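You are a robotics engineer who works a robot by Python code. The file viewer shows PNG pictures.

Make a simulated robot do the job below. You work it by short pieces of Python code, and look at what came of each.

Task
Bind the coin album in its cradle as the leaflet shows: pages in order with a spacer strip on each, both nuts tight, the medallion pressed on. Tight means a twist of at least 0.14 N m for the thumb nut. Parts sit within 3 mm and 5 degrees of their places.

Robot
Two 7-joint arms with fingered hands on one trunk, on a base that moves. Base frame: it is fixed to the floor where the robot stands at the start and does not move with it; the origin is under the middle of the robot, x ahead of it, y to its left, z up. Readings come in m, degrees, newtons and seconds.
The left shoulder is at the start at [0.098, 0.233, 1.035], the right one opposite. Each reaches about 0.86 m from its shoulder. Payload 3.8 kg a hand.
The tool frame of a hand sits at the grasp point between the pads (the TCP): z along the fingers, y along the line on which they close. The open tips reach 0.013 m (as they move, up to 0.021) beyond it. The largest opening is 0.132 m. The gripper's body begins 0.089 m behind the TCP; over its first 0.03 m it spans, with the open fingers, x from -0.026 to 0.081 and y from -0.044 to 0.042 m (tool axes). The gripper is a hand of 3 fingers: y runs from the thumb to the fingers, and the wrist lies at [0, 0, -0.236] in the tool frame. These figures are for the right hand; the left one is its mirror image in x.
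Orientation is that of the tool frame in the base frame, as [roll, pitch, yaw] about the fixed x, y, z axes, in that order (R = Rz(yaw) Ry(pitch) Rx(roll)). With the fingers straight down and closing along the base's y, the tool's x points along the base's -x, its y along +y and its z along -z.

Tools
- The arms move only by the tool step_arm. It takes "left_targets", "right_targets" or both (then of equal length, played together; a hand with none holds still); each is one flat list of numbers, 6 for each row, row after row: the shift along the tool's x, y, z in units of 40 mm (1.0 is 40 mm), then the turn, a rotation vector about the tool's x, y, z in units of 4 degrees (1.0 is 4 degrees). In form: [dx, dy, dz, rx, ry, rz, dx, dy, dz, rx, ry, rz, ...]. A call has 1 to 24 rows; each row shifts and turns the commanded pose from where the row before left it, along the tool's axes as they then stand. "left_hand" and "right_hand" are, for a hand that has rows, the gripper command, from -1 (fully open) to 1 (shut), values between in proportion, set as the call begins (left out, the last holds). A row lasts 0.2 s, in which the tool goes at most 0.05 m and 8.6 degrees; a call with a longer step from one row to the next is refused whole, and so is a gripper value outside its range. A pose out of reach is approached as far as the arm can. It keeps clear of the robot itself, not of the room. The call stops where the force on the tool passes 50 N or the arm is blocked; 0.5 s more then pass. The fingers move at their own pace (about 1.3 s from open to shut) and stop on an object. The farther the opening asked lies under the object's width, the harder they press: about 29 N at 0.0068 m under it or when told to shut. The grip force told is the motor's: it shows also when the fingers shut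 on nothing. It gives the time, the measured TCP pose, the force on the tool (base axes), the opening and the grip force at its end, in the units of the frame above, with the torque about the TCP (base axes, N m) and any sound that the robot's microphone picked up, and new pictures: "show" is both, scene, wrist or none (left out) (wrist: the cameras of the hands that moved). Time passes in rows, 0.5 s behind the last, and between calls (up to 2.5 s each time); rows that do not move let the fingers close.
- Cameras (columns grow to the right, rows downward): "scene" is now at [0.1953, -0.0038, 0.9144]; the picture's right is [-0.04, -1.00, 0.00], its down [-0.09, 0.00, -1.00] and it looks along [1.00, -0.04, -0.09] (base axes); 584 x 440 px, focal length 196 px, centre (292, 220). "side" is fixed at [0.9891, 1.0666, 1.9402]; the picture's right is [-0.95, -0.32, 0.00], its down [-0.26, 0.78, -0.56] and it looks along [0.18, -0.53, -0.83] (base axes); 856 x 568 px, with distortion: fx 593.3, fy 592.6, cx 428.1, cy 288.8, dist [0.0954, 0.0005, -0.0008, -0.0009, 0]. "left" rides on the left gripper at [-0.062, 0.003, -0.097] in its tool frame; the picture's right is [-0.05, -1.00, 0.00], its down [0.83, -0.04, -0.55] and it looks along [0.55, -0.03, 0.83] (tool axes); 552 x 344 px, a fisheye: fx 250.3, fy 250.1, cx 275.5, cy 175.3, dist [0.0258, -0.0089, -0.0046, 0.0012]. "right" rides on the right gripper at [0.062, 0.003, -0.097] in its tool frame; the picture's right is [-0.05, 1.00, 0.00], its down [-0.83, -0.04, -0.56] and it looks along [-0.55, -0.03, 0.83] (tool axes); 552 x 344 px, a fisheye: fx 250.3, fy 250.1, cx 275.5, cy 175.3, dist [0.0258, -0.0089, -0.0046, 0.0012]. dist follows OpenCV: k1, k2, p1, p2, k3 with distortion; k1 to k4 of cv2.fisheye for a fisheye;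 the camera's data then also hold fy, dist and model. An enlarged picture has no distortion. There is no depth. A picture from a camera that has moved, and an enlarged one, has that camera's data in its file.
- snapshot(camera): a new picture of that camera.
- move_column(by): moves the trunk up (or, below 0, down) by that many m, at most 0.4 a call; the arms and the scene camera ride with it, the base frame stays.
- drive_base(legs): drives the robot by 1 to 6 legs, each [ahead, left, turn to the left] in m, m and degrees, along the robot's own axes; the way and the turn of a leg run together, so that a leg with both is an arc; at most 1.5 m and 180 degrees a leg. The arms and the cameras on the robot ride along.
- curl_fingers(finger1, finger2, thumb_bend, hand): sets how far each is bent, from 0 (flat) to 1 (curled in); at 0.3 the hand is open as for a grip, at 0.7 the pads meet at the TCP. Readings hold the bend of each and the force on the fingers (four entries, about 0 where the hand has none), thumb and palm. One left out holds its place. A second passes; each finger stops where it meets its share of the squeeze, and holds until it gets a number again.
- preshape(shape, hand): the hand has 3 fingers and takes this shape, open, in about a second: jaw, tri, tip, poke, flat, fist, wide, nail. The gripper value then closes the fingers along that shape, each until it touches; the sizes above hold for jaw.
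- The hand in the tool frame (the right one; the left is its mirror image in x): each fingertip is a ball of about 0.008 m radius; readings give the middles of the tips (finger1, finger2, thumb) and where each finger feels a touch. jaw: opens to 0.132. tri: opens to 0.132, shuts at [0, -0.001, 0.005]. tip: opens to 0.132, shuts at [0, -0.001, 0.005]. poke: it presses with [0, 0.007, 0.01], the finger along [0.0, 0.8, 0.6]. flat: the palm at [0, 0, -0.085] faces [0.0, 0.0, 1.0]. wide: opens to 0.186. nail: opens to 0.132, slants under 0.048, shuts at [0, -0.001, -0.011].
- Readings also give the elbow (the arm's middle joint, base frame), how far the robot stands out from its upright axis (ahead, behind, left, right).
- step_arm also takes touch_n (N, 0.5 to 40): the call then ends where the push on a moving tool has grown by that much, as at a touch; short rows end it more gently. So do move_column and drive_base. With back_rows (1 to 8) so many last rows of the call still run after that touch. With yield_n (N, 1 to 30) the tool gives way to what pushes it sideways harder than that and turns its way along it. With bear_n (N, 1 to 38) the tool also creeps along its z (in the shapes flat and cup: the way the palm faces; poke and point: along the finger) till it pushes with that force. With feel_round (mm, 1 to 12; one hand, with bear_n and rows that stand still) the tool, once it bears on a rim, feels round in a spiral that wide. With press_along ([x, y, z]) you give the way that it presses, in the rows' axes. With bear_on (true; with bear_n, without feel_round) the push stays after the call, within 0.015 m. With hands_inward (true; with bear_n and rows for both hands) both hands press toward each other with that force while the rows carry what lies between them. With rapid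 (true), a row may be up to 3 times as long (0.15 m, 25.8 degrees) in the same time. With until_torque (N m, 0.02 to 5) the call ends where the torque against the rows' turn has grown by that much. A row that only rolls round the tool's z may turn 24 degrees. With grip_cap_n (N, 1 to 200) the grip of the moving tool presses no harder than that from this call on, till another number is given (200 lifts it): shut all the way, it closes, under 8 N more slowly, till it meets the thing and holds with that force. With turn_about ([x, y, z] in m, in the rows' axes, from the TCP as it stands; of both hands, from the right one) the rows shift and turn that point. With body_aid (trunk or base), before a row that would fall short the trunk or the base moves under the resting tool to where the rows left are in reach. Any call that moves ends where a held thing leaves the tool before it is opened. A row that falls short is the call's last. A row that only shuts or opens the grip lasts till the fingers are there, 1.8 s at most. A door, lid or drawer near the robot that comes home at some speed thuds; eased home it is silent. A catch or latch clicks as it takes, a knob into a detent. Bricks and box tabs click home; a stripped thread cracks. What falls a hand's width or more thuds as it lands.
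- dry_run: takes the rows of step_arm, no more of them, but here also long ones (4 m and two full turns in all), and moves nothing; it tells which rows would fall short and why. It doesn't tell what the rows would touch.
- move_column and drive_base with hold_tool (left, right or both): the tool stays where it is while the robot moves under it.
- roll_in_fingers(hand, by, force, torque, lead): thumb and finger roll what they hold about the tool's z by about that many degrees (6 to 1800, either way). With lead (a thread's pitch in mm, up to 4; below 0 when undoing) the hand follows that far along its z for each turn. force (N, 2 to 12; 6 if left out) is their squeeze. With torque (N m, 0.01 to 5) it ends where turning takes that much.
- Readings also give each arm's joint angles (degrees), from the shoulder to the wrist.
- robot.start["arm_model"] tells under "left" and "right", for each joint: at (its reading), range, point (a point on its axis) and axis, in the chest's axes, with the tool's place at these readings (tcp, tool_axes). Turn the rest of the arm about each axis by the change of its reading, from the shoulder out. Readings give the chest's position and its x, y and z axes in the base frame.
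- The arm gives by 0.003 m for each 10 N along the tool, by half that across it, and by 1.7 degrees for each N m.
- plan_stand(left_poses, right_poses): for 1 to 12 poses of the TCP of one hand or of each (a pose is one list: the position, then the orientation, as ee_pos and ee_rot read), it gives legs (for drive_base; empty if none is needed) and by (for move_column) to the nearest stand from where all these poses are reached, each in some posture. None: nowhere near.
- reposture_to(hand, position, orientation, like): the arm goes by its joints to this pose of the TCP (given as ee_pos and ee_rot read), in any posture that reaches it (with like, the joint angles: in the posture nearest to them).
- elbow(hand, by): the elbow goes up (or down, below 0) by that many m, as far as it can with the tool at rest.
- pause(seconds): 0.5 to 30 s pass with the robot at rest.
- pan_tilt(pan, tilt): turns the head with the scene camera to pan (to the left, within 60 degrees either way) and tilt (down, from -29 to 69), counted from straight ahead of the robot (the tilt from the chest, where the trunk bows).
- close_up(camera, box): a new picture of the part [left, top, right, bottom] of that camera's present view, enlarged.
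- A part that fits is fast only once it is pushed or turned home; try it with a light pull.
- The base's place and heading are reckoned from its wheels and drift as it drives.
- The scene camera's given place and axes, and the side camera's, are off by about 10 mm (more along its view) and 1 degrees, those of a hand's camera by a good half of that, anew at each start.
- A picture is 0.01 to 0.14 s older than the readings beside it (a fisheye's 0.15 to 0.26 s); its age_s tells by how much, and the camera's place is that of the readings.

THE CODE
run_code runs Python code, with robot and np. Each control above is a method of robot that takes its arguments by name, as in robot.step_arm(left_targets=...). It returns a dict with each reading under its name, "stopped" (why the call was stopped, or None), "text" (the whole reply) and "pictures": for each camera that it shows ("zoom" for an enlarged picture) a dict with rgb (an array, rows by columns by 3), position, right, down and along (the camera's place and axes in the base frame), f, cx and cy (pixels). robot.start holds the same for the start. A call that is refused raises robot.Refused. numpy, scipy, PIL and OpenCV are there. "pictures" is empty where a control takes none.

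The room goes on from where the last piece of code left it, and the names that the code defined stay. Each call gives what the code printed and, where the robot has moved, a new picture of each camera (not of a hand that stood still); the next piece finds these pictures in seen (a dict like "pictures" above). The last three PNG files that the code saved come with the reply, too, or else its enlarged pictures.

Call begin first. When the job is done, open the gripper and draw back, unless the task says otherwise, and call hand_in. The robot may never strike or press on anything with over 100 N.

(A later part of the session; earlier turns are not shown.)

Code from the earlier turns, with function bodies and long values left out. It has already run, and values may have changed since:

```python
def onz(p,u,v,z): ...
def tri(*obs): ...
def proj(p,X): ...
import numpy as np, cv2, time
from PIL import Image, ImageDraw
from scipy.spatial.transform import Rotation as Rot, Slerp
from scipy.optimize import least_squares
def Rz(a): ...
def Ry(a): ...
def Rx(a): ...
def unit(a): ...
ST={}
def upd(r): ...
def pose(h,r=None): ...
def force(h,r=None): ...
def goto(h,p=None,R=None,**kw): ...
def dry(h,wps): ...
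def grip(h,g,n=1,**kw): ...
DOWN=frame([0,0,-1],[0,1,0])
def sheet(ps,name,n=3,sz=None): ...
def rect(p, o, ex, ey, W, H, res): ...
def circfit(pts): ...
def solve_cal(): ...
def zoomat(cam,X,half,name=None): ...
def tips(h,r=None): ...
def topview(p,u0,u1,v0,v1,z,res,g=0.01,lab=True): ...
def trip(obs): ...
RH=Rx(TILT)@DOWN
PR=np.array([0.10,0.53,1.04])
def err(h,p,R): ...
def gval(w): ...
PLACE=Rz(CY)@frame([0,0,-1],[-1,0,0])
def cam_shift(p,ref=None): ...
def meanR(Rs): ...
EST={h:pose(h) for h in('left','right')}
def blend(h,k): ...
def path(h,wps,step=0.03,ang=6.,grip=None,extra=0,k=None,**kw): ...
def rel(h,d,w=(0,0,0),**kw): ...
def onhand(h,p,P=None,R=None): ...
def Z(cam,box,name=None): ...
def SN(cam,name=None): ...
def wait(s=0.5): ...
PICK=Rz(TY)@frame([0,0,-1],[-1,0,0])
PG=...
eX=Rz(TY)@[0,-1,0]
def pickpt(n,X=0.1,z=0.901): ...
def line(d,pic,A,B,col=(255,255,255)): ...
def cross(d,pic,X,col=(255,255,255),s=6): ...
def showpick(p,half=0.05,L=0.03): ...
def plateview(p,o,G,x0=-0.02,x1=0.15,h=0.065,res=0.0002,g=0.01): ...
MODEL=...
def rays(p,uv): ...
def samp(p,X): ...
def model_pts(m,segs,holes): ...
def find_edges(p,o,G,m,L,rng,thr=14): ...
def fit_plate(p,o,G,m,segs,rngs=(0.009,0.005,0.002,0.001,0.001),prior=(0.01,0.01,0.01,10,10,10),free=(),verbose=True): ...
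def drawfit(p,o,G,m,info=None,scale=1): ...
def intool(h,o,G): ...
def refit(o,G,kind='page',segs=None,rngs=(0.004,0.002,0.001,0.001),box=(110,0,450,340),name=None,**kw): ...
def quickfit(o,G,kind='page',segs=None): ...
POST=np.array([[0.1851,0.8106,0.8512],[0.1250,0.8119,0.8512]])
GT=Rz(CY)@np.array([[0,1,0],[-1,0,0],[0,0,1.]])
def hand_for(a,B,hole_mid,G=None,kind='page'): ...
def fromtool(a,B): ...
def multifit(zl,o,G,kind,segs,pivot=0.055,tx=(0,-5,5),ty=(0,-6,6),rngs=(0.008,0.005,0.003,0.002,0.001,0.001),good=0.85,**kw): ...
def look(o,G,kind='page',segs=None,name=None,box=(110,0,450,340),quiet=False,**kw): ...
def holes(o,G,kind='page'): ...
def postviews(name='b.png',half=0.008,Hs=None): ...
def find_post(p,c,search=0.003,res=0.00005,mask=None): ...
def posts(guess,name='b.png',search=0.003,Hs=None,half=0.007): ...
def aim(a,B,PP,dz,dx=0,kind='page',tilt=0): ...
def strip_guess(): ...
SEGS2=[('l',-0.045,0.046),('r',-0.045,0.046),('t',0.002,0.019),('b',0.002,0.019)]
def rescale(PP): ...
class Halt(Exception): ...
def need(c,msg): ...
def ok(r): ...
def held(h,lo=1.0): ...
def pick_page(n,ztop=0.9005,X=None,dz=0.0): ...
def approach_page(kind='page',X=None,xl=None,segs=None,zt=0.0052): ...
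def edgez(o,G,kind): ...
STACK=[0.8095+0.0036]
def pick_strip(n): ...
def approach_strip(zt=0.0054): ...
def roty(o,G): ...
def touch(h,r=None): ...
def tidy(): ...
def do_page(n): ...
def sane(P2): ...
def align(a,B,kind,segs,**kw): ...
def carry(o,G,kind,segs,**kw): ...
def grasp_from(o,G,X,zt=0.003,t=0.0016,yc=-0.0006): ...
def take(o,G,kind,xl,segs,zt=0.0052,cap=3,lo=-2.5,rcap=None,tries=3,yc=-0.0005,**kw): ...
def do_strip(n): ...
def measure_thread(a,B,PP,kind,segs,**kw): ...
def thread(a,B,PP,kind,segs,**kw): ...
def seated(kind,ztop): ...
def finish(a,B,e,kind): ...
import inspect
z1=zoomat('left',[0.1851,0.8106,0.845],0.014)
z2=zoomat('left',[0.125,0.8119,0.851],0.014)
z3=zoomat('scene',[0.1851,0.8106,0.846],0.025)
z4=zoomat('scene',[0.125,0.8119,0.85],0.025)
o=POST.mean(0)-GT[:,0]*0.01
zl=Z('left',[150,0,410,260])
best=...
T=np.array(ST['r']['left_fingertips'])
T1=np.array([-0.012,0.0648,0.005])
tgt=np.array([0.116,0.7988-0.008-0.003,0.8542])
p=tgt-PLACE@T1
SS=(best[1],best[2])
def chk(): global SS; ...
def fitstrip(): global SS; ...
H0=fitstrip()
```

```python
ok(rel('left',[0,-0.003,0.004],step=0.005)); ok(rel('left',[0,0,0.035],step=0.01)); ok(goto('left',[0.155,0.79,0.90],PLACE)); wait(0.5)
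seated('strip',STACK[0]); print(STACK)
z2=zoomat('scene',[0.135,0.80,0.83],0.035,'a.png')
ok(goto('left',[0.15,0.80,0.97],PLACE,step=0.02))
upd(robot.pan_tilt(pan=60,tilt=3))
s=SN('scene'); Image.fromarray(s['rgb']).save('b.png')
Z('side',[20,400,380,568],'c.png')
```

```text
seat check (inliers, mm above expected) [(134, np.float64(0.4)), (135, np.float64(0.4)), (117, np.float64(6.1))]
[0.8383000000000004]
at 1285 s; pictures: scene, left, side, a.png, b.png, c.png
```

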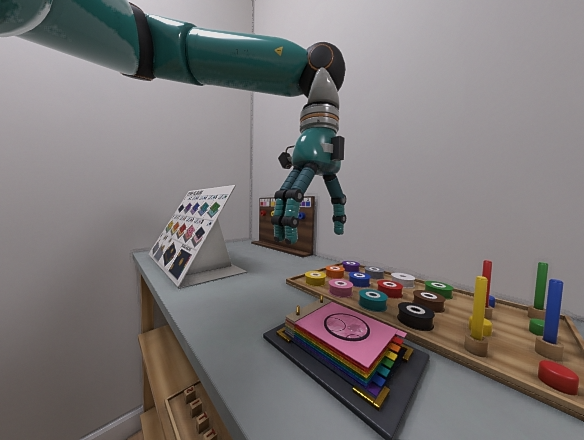

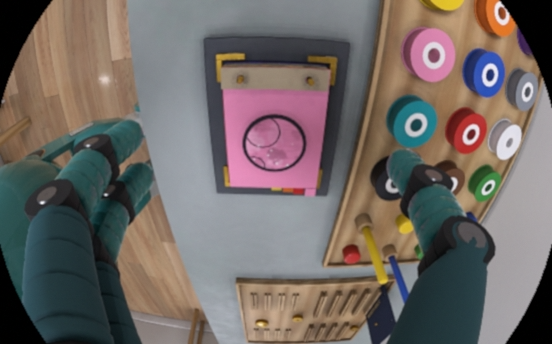

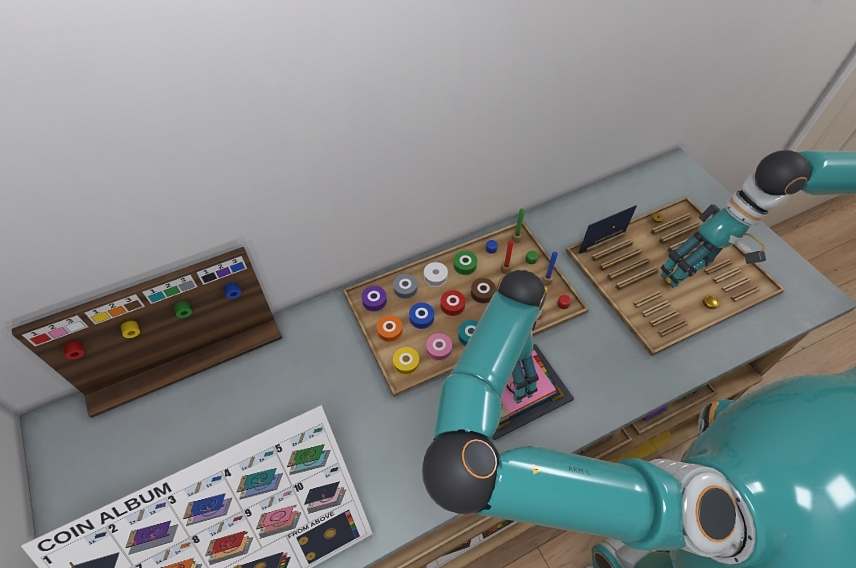

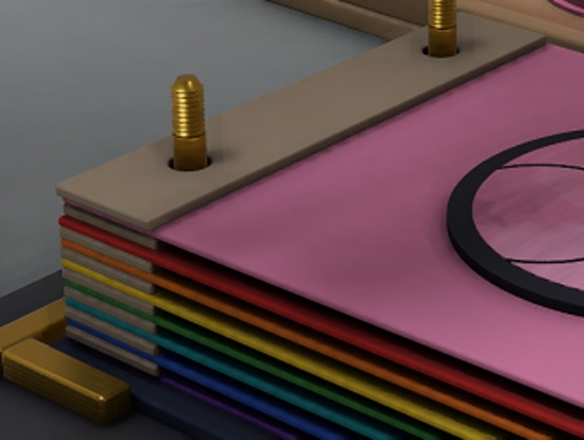

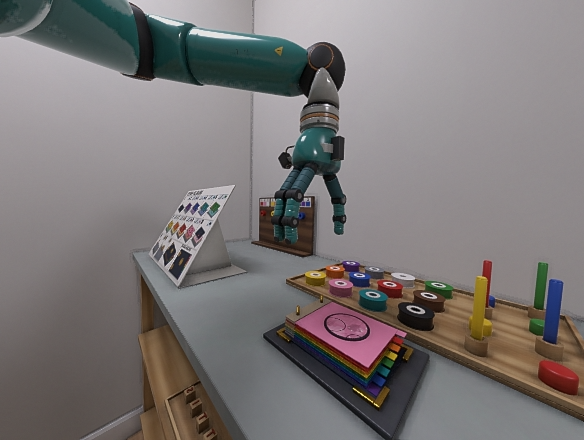

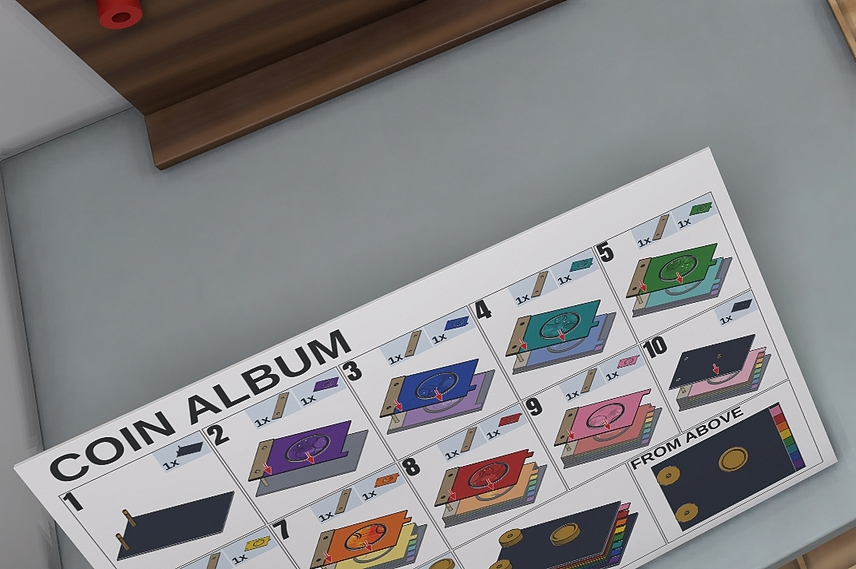

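```python
upd(robot.pan_tilt(pan=5,tilt=5))
print(PICK,RH,PR,DOWN,PLACE); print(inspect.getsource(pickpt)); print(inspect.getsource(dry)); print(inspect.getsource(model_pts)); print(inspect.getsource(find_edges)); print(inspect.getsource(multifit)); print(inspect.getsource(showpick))
print(EST['right'])
for R_,p_ in [(Rz(20)@Ry(-25)@DOWN,[0.27,0.36,0.93]),(Rz(50)@Ry(-20)@DOWN,[0.28,0.30,0.93]),(Rz(0)@Ry(-30)@DOWN,[0.27,0.36,0.93])]:
    print(np.round(R_,2)); print(dry('right',[(p_,R_)]))
```

```text
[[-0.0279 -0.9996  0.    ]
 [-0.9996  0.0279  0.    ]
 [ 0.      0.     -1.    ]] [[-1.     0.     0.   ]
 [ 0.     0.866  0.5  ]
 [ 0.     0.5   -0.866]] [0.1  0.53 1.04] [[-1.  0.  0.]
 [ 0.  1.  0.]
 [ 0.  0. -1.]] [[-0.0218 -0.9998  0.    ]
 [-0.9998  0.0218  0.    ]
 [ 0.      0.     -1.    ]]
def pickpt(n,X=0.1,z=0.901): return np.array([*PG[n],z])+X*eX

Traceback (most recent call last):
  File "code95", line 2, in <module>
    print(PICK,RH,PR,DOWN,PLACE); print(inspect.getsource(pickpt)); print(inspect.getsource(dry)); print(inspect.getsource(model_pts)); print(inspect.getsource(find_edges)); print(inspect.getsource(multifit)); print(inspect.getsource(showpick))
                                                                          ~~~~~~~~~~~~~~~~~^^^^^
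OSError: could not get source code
at 1286 s; pictures: scene, side
```

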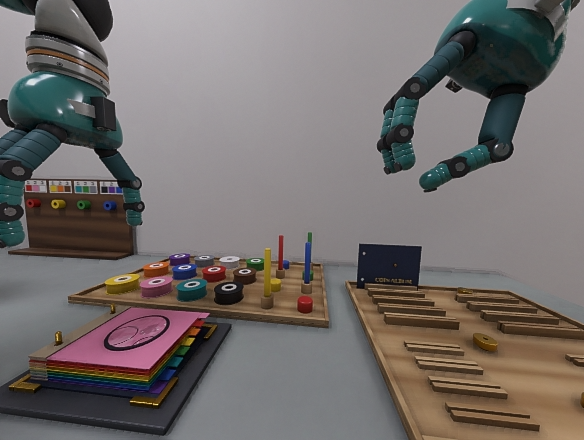

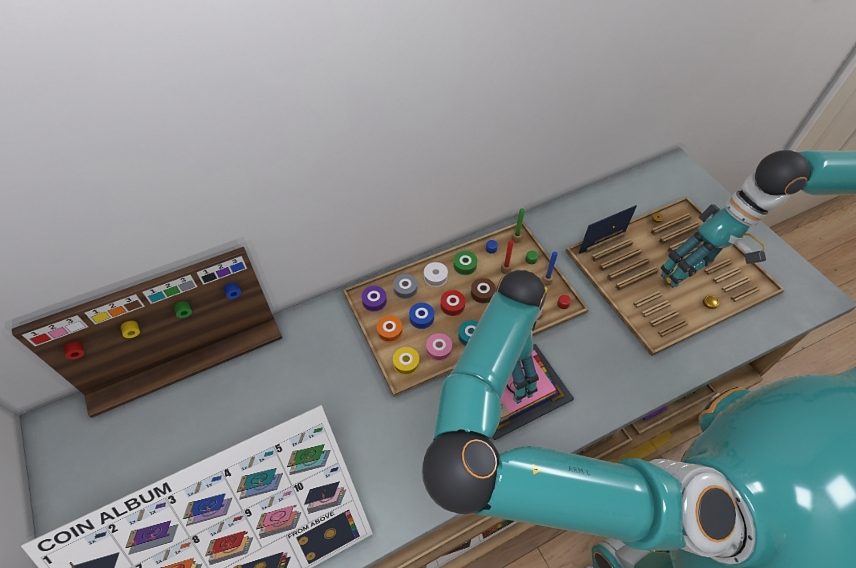

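```python
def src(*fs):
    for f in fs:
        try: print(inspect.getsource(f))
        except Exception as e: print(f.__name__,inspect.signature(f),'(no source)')
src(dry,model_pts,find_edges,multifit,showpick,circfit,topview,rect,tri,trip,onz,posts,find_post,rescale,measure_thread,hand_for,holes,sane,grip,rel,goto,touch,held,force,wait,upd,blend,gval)
print(EST['right'],eX)
for R_,p_ in [(Rz(20)@Ry(-25)@DOWN,[0.27,0.36,0.93]),(Rz(50)@Ry(-20)@DOWN,[0.28,0.30,0.93]),(Rz(0)@Ry(-30)@DOWN,[0.27,0.36,0.93])]:
    print(np.round(R_,2)); print(dry('right',[(p_,R_)]))
```

```text
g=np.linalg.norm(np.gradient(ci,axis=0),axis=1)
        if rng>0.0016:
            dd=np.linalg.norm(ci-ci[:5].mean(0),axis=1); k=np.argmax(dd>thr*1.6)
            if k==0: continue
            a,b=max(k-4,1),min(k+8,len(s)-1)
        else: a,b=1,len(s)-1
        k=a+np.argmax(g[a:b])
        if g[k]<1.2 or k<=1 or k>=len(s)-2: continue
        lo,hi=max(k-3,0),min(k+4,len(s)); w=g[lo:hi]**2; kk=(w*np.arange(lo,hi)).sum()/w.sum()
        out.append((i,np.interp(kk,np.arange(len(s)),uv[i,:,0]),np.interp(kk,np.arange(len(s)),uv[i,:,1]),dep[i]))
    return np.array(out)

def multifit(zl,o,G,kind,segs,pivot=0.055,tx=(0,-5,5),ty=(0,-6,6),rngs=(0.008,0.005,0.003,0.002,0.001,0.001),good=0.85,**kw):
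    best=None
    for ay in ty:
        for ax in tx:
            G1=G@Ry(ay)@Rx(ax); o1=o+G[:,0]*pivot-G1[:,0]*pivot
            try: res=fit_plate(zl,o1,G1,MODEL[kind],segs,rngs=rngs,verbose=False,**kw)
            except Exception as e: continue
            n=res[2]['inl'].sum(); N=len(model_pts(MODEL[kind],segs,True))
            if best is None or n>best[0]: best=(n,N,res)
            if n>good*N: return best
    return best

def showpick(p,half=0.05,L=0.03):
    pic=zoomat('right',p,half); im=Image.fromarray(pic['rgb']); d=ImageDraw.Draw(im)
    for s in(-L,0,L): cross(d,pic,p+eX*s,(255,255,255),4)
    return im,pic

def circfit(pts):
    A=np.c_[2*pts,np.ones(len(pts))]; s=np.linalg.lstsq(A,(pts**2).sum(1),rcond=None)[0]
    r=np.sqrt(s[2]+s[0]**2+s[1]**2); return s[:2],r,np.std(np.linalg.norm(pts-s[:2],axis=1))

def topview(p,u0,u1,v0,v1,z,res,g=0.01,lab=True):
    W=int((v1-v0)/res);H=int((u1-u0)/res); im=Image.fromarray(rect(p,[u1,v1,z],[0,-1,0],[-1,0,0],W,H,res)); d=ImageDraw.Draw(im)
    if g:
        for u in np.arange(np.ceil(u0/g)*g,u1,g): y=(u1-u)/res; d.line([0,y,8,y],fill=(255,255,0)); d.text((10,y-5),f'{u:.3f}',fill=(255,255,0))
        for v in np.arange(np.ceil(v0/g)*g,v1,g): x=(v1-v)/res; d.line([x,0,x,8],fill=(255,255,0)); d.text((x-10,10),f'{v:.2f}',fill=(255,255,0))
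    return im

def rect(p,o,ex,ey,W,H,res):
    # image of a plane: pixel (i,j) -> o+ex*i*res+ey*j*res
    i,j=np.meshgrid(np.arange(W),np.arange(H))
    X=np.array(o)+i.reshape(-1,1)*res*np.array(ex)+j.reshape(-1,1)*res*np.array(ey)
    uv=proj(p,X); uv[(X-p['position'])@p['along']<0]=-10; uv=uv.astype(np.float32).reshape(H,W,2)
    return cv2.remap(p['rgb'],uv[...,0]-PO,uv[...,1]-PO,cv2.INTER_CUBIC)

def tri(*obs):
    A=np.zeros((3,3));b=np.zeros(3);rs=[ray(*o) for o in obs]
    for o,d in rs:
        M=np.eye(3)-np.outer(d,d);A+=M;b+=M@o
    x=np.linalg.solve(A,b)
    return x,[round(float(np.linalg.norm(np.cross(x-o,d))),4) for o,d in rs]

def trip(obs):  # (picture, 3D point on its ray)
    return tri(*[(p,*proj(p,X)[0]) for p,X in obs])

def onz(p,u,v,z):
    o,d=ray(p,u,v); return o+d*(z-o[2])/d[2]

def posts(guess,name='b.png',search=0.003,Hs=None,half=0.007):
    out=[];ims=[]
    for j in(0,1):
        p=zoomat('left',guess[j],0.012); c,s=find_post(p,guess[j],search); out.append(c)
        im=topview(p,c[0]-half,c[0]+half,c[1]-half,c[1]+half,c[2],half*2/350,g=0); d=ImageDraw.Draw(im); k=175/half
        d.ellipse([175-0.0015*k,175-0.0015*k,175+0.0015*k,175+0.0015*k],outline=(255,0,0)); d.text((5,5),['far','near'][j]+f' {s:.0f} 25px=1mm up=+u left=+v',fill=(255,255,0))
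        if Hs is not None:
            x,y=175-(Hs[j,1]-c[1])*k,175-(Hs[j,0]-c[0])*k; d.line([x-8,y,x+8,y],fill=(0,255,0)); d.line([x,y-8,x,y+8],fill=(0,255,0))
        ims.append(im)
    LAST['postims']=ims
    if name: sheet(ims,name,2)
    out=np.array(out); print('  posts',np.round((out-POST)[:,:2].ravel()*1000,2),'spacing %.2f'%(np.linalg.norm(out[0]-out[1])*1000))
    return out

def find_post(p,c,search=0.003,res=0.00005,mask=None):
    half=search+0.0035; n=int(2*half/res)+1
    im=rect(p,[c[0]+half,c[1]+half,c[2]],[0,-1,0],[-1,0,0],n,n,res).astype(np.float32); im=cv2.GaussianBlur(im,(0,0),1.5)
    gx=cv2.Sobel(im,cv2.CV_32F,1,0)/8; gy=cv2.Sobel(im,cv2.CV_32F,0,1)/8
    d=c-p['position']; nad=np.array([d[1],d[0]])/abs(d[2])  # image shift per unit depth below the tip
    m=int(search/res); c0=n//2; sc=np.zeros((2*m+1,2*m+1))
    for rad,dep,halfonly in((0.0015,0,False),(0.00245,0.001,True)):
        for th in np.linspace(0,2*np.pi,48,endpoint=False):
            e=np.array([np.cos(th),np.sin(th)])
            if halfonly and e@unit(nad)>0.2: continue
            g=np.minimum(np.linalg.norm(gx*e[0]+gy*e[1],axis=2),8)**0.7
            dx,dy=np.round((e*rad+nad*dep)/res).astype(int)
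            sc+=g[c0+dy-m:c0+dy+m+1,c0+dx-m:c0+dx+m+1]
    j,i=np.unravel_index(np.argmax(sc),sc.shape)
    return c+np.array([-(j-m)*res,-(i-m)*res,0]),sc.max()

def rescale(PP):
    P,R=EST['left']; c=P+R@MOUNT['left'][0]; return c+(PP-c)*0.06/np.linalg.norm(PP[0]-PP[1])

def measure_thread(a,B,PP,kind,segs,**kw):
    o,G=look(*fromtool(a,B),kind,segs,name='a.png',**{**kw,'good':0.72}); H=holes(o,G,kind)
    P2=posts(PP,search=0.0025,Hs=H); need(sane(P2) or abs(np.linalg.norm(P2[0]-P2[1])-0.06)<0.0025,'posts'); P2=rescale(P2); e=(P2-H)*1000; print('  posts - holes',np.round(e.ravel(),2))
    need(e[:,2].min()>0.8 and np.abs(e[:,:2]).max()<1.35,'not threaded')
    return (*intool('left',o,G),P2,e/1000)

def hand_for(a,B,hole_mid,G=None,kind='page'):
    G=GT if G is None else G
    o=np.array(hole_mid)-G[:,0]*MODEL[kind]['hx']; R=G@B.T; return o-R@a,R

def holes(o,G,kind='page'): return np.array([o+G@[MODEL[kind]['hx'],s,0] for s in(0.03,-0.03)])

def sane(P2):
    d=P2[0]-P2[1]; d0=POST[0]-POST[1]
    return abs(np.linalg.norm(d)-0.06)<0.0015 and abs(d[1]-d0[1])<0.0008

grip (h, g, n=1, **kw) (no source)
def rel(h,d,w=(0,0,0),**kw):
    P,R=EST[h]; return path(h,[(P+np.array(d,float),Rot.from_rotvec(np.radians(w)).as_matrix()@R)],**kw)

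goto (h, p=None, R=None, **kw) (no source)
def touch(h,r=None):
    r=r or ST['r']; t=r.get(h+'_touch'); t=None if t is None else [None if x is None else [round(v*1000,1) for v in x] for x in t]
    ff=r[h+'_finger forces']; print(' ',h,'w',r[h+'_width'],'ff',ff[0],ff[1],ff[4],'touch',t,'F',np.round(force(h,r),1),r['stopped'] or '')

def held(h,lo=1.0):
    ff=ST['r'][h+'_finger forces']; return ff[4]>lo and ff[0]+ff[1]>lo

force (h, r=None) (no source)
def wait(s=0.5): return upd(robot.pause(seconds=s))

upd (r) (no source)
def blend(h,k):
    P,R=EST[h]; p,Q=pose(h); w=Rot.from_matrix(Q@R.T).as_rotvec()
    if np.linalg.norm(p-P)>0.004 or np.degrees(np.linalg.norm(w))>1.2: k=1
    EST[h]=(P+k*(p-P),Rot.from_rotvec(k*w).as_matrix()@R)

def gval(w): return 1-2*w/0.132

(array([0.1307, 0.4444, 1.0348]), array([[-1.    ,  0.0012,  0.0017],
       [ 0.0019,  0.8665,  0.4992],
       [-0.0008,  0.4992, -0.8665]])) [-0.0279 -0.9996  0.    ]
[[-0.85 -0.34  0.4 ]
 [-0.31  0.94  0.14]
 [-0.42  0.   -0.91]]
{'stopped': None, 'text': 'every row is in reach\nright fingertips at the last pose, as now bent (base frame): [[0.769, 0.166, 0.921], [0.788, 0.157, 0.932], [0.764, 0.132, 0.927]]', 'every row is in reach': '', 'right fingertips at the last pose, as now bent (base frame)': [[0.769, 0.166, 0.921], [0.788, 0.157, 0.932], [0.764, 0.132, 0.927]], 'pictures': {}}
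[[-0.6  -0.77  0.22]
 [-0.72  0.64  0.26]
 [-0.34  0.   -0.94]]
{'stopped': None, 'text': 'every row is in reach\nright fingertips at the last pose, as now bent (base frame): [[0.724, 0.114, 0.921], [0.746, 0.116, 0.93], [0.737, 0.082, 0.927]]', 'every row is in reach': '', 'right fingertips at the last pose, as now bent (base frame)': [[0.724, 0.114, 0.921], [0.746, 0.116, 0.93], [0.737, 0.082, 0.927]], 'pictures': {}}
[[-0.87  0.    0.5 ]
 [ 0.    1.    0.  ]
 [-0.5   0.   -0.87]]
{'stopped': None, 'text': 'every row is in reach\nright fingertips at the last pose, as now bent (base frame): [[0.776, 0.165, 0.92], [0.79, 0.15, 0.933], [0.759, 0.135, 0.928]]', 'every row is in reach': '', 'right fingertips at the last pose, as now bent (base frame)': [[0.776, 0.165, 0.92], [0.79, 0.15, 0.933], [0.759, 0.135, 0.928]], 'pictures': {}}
at 1286 s; pictures: scene, side
```

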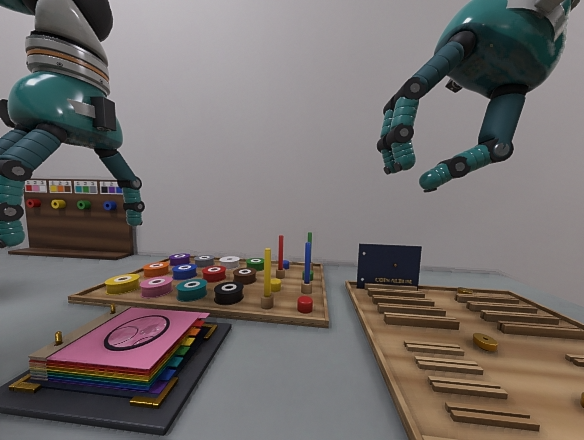

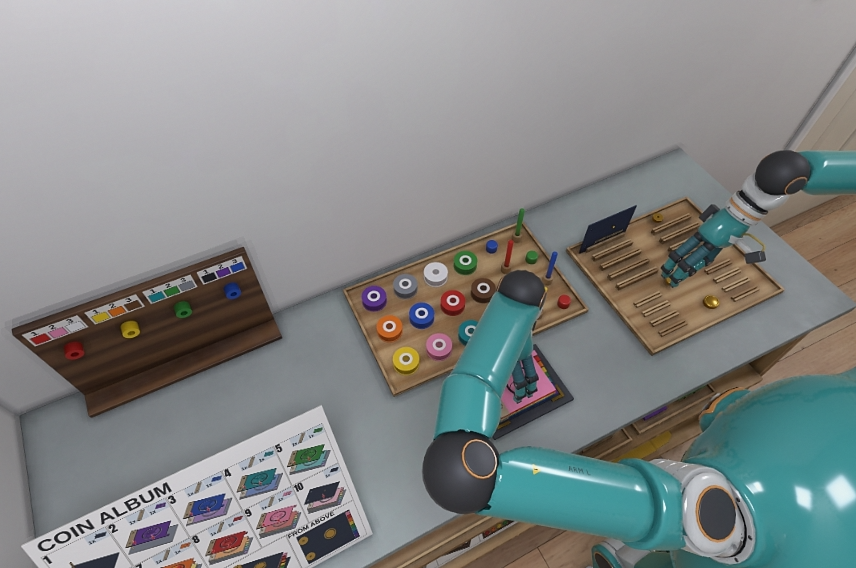

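```python
Rv=Rz(10)@Ry(-20)@DOWN
ok(path('right',[([0.2,0.37,1.0],Rv),([0.30,0.36,0.92],Rv)],grip=gval(0.12))); wait(0.5)
CV=[zoomat('right',[0.387,0.36,0.86],0.10)]
ok(path('right',[([0.28,0.33,0.95],None),([0.335,0.29,0.95],Rz(50)@Ry(-8)@DOWN)])); wait(0.5)
CV.append(zoomat('right',[0.387,0.36,0.86],0.10)); NV=[zoomat('right',[0.378,0.2,0.815],0.04)]
sheet([CV[0],CV[1],NV[0]],'c.png',2)
print([c['rgb'].shape for c in CV])
```

```text
[(552, 552, 3), (552, 552, 3)]
at 1292 s; pictures: scene, right, side, c.png
```

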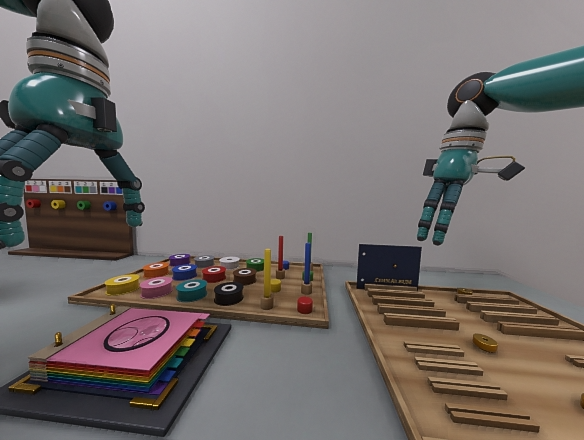

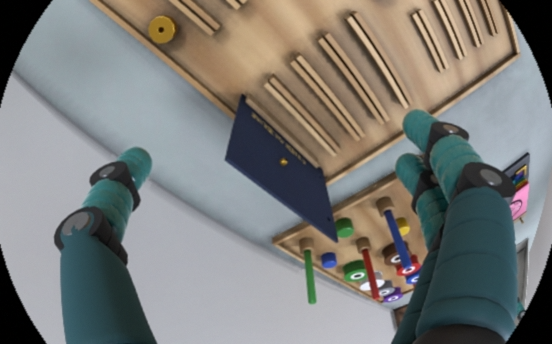

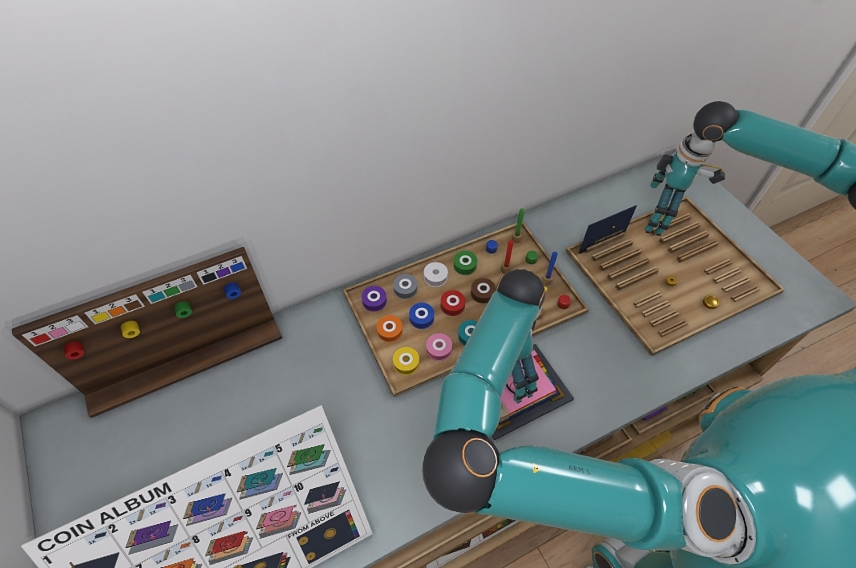

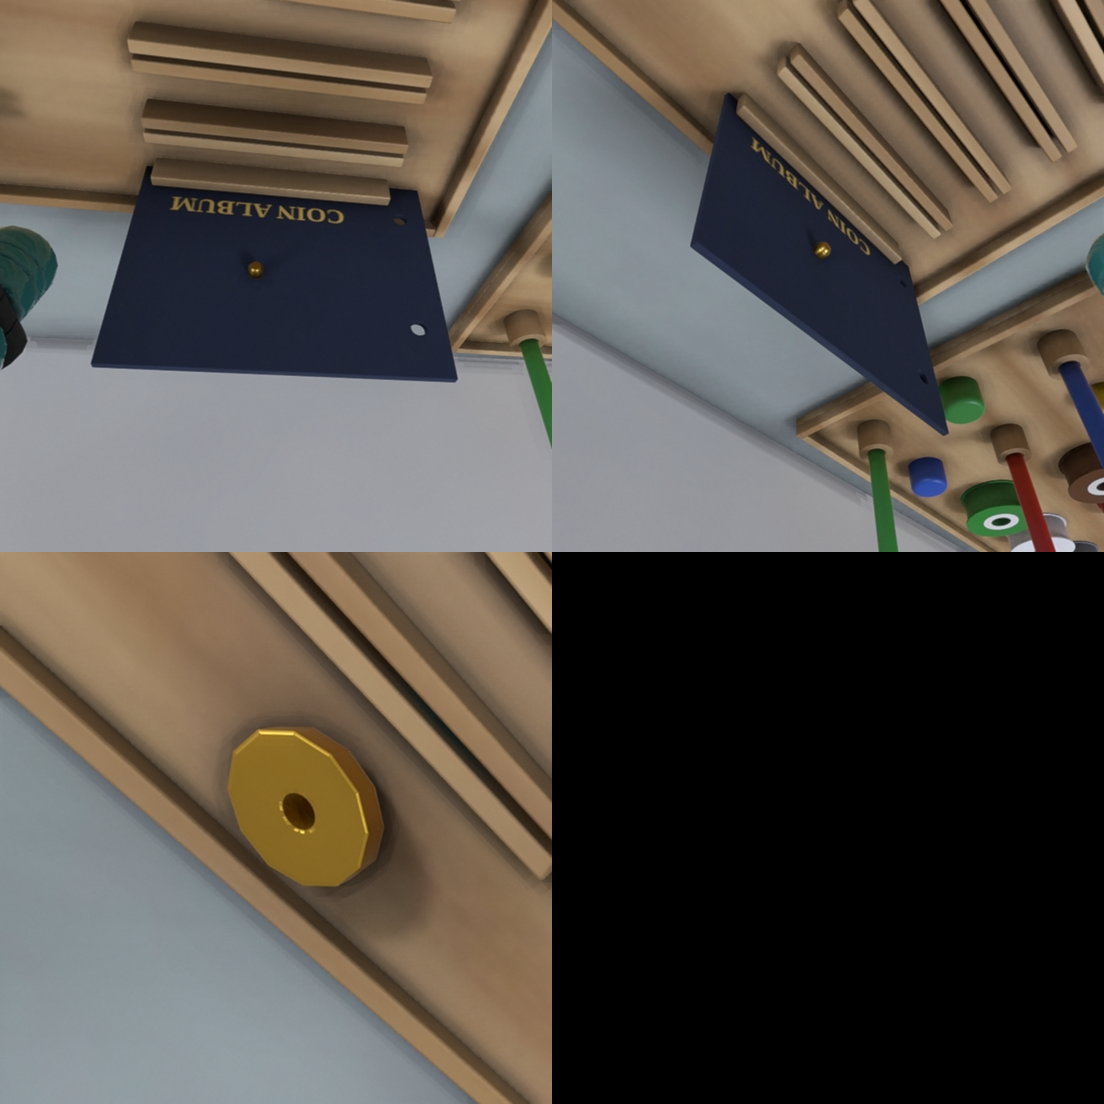

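```python
pts={'TR':((92,362),(142,243)),'TL':((457,377),(396,431)),'H1':((418,330),(371,378)),'H2':((400,221),(350,283)),'BR':((147,167),(177,93)),'stud':((255,269),(271,250))}
CP={}
for k,(a,b) in pts.items():
    CP[k],e=tri((CV[0],*a),(CV[1],*b)); print(k,CP[k],e)
print(np.linalg.norm(CP['H1']-CP['H2']),np.linalg.norm(CP['TR']-CP['TL']),np.linalg.norm(CP['TR']-CP['BR']))
ex=unit(CP['TR']-CP['TL']); ey=unit(CP['H1']-CP['H2']); ey=unit(ey-ex*(ex@ey)); G=np.stack([ex,ey,np.cross(ex,ey)],1); print(G)
o=(CP['H1']+CP['H2'])/2-ex*0.01
m=dict(W=0.132,H=0.1,hx=0.01,hr=0.0032,t=0.0025)
segs=[('l',-0.045,0.045),('t',0.004,0.128),('r',-0.04,0.045),('b',0.002,0.012)]
o1,G1,info=fit_plate(CV[0],o,G,m,segs,rngs=(0.005,0.003,0.002,0.001,0.001),free=('W','H','hx','hr'),prior=(0.002,0.002,0.002,3,3,3)); print(o1,G1)
drawfit(CV[0],o1,G1,info['m'],info,2).save('a.png')
```

```text
TR [0.3778 0.2926 0.9074] [0.0001, 0.0001]
TL [0.3799 0.4244 0.9076] [0.0002, 0.0002]
H1 [0.3793 0.4122 0.8879] [0.0001, 0.0001]
H2 [0.3799 0.413  0.8273] [0.0001, 0.0001]
BR [0.3768 0.2929 0.8051] [0.0003, 0.0003]
stud [0.3749 0.3465 0.8648] [0.0, 0.0]
0.06065479161707677 0.13182618295877827 0.10232036675275002
[[-0.0158 -0.0091 -0.9998]
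 [-0.9999 -0.0017  0.0158]
 [-0.0018  1.     -0.0091]]
fit: inliers [45, 43, 62, 0, 23, 20] of 203 rms 0.073 d [-1.8 -0.4  0.5] [-0.6 -0.6  0.1] {'W': np.float64(131.5), 'H': np.float64(100.69), 'hx': np.float64(11.8), 'hr': np.float64(3.21)}
[0.3793 0.4244 0.8572] [[-0.0265  0.0006 -0.9996]
 [-0.9996 -0.001   0.0265]
 [-0.001   1.      0.0006]]
at 1292 s; pictures: a.png
```

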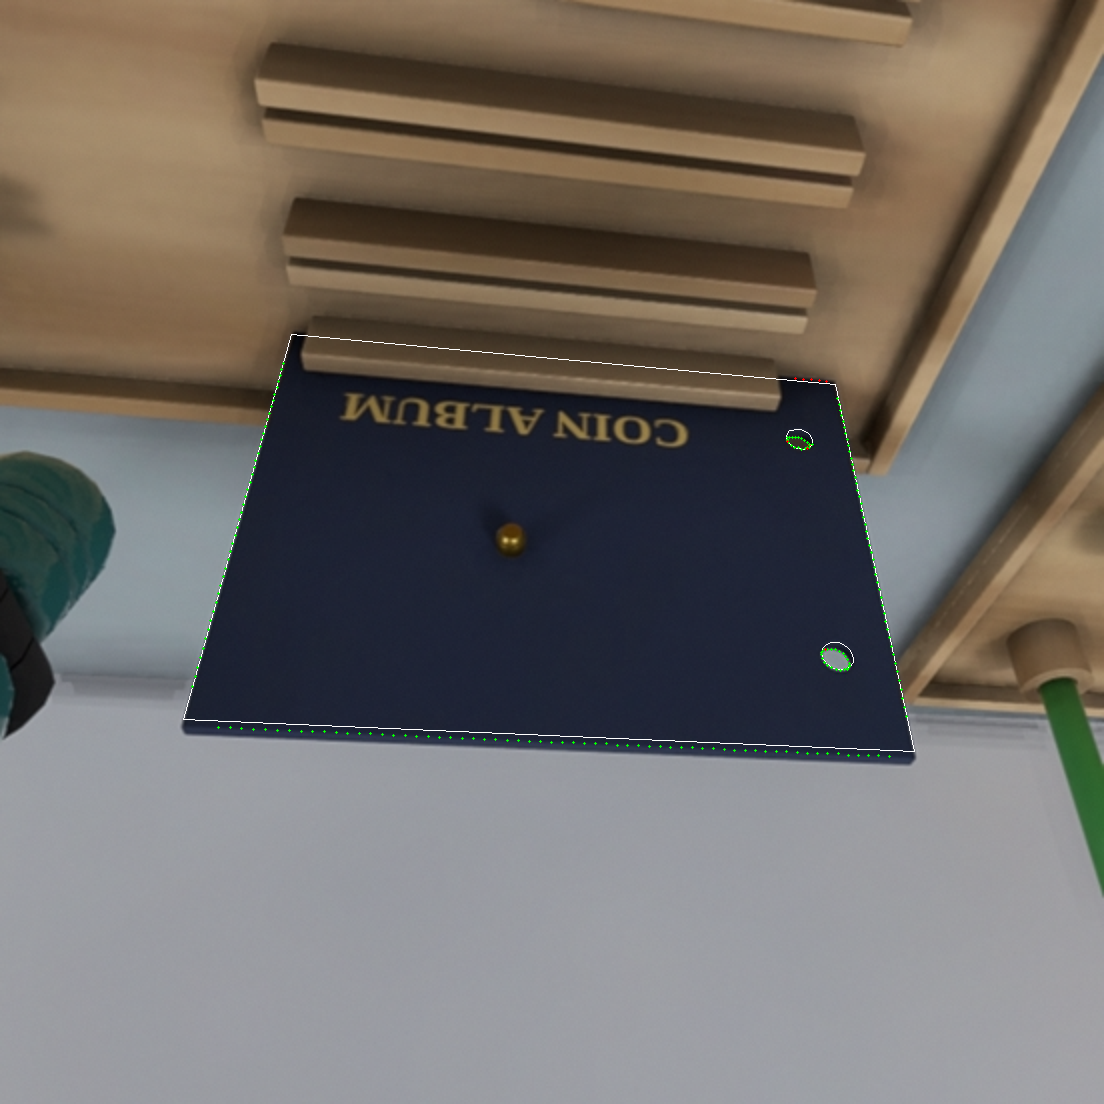

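```python
MODEL['cover']=dict(W=0.1317,H=0.103,hx=0.012,hr=0.0032,t=0.003)
PG['cover']=(0.3808,0.4244); ZC=0.9085; XRC=0.110; XLC=0.065
p=pickpt('cover',XRC,ZC); print(p)
print(dry('right',[(p+[0,0,0.05],PICK),(p,PICK),(p+[0,0,0.125],PICK)])['text'][:200])
ok(path('right',[(p+[-0.02,0,0.06],Rz(70)@DOWN),(p+[0,0,0.05],PICK)],grip=gval(0.03)))
wait(0.5); im0,pic0=showpick(p,0.06,0.03); NV.append(zoomat('right',[0.378,0.2,0.815],0.04))
ok(goto('right',p+[0,0,0.018],PICK,step=0.01,k=0.4,grip=gval(0.013),extra=3)); blend('right',0.2); wait(0.5)
im1,pic1=showpick(p,0.035,0.024)
sheet([im0,im1],'c.png',2); print(pose('right'))
```

```text
[0.3777 0.3144 0.9085]
every row is in reach
right fingertips at the last pose, as now bent (base frame): [[0.759, 0.081, 1.03], [0.776, 0.098, 1.03], [0.862, -0.01, 1.031]]
(array([0.3777, 0.3146, 0.9262]), array([[-0.0332, -0.9994,  0.0036],
       [-0.9994,  0.0332,  0.0034],
       [-0.0035, -0.0035, -1.    ]]))
at 1297 s; pictures: scene, right, side, c.png
```

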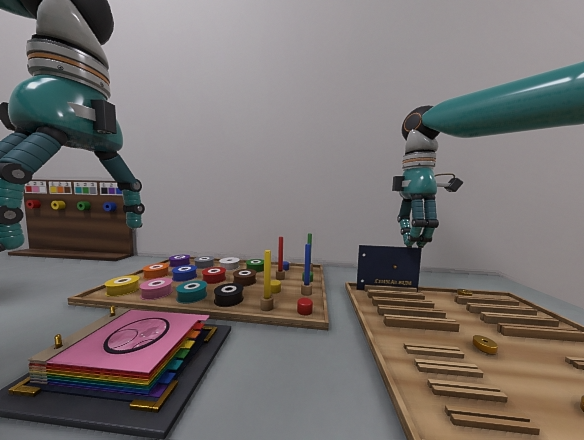

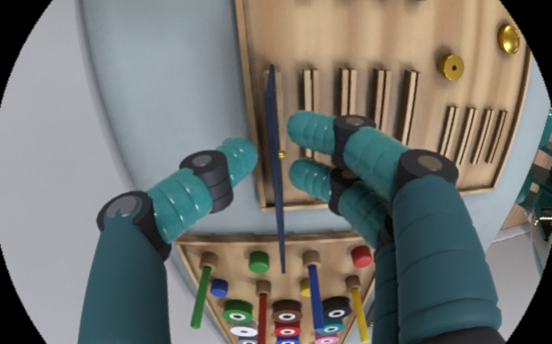

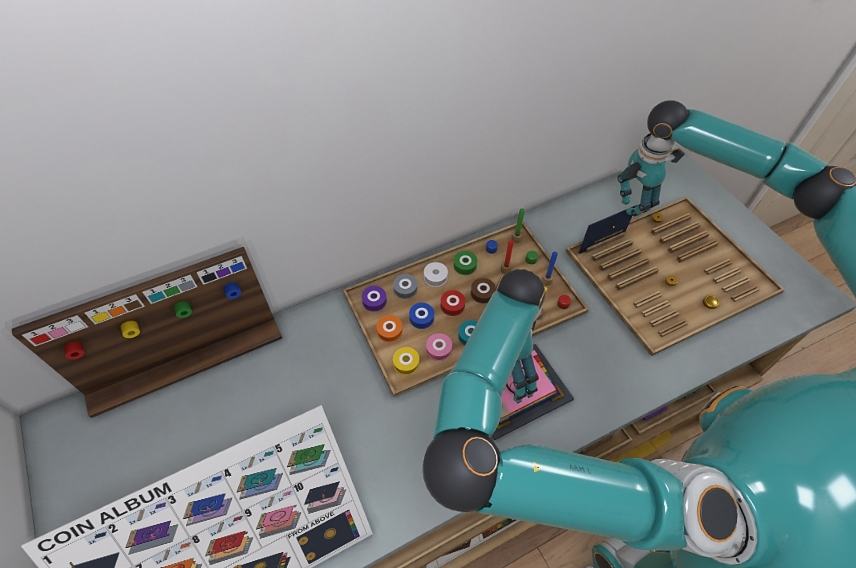

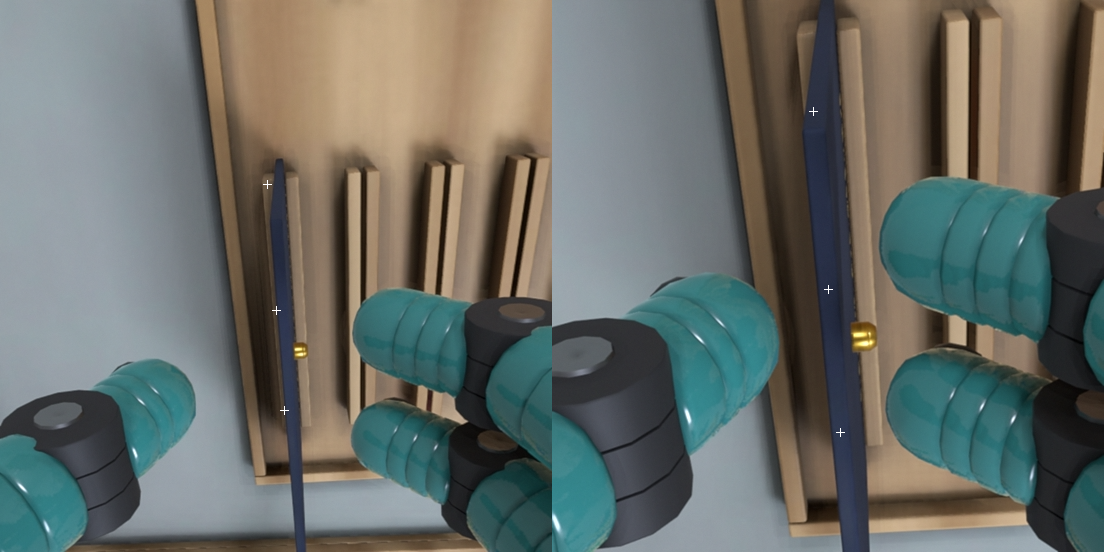

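```python
MODEL['cover']['t']=0.0026
p=pickpt('cover',XRC,ZC-0.0015)
ok(goto('right',p+[0,0,0.010],PICK,step=0.006,grip=gval(0.010),k=0.2))
ok(goto('right',p,PICK,step=0.004,touch_n=3,k=0)); touch('right')
grip('right',1,2,grip_cap_n=20); touch('right'); need(held('right',5),'no grip')
ok(rel('right',[0,0,0.02],step=0.005)); touch('right'); im2,_=showpick(pickpt('cover',XRC,ZC+0.02),0.045,0.024)
z=zoomat('scene',p+[0,0.04,-0.02],0.09)
sheet([im2,z],'c.png',2)
```

```text
right w 0.0094 ff 0.0 0.0 0.0 touch None F [-0.6 -0.9 -0.5] 
  right w 0.0 ff 8.6 9.0 17.4 touch [[10.5, 1.9, 5.4], [-11.5, 2.6, 4.5], [-0.2, -0.9, 3.7]] F [-0.8  0.5 -0.2] 
  right w 0.0 ff 9.2 9.2 18.7 touch [[11.7, 1.8, 4.9], [-12.4, 2.4, 4.7], [0.0, -0.6, 4.3]] F [-0.4  0.4  0. ]
at 1301 s; pictures: scene, right, side, c.png
```

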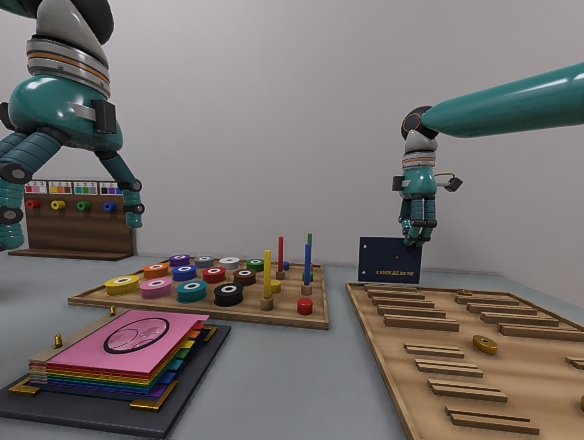

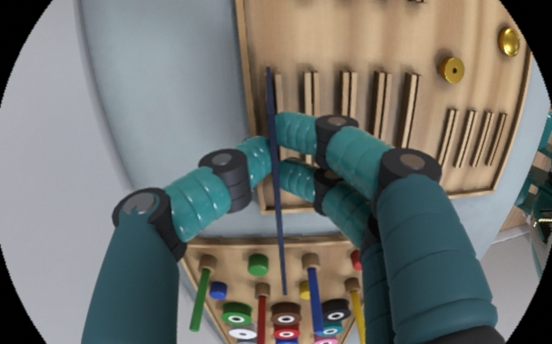

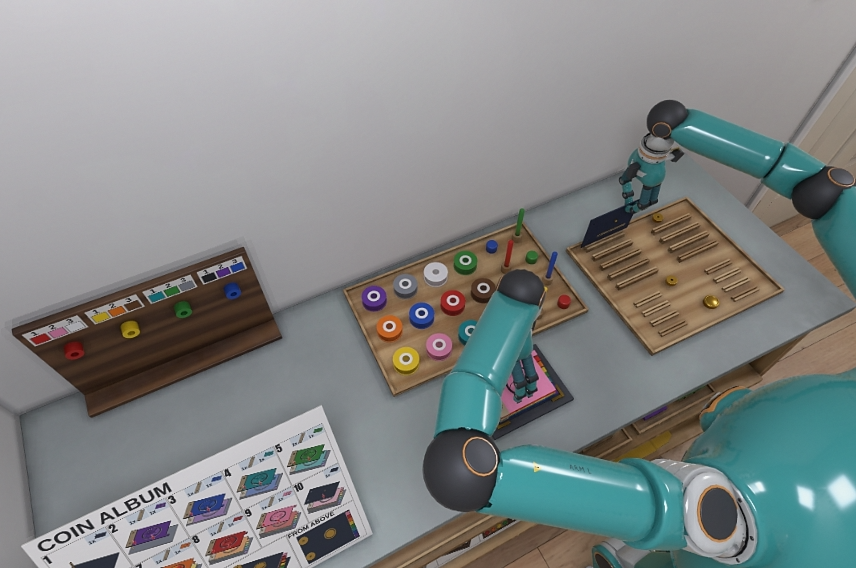

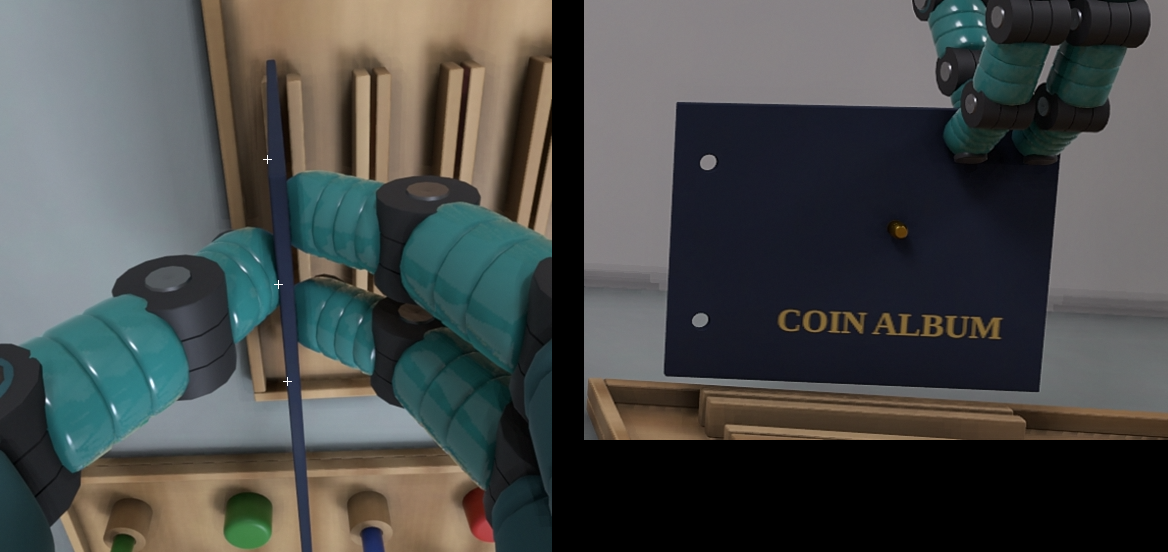

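```python
obj=np.array([[0,0.052,0],[0,-0.052,0],[0.132,-0.052,0],[0.012,0.03,0],[0.012,-0.03,0]]); uv=np.array([[677-584,102],[665-584,375],[1039-584,391],[708-584,162],[700-584,320]],float)
x0=np.r_[0.3793,0.4244,0.877,0,0,0]
def rs(x): 
    G=G1@Rot.from_rotvec(x[3:]).as_matrix(); return (proj(z,x[:3]+obj@G.T)-uv).ravel()
s=least_squares(rs,x0,x_scale=0.01); print(s.x,np.round(s.fun,1))
mm=dict(W=0.132,H=0.104,hx=0.012,hr=0.0032,t=0.0026)
oo,GG,info=fit_plate(z,s.x[:3],G1@Rot.from_rotvec(s.x[3:]).as_matrix(),mm,[('l',-0.048,0.048),('t',0.004,0.085),('r',-0.048,0.025),('b',0.004,0.128)],rngs=(0.003,0.002,0.001,0.001),free=('W','H','hx','hr'),prior=(0.01,0.01,0.01,2,2,2))
MODEL['cover'].update(W=0.1317,H=0.1037)
ok(goto('right',pickpt('cover',XRC,ZC+0.11),PICK,step=0.015))
ok(path('right',[([0.2,0.31,1.04],Rz(70)@DOWN),([0.13,0.42,1.04],Rz(20)@DOWN),(PR,RH)],step=0.015,ang=3.5)); touch('right')
m=MODEL['cover']
P,R=EST['right']; G=np.stack([R[:,0],-R[:,2],R[:,1]],1)@Rx(4); o=P+R@[-XRC,0.0015,0.005]-(m['H']/2-0.007)*G[:,1]
pl,Rl=grasp_from(o,G,XLC,0.0052,m['t'],-0.0003)
ok(path('left',[([0.145,0.74,1.04],Rz(45)@DOWN@Rx(-25)),(pl-0.06*Rl[:,2],Rl)],grip=gval(m['H']+0.024))); wait(0.5)
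SEGCP=[('l',-0.048,0.049),('t',0.004,0.08),('b',0.004,0.127),('r',-0.049,0.027)]
o,G=look(o,G,'cover',SEGCP,box=(150,0,400,250),name='a.png'); touch('right')
```

```text
[ 0.3831  0.4245  0.8759  0.0399  0.01   -0.003 ] [-0.2  0.  -0.4  0.  -0.   0.   0.1  0.   0.5 -0.1]
fit: inliers [48, 37, 41, 62, 24, 24] of 236 rms 0.052 d [-0.1  0.1  1.3] [ 0.1  0.3 -0.1] {'W': np.float64(131.78), 'H': np.float64(103.68), 'hx': np.float64(11.87), 'hr': np.float64(3.23)}
  right w 0.0 ff 9.3 9.6 19.0 touch [[12.0, 2.4, 4.2], [-10.6, 2.0, 4.5], [0.0, -1.6, 3.5]] F [ 0.2 -0.2 -0.2] 
  fit 210/235 [49, 38, 16, 62, 24, 21] o [-63.9  -2.3  65.9] edge z f/t [65.9 66.4] rot [-0.3  1.  -0.2]
  right w 0.0 ff 9.2 9.6 19.0 touch [[11.9, 1.9, 3.9], [-11.6, 1.6, 4.3], [-1.0, -0.9, 4.4]] F [-0.6 -0.1 -0.4]
at 1318 s; pictures: scene, right, left, side, a.png
```

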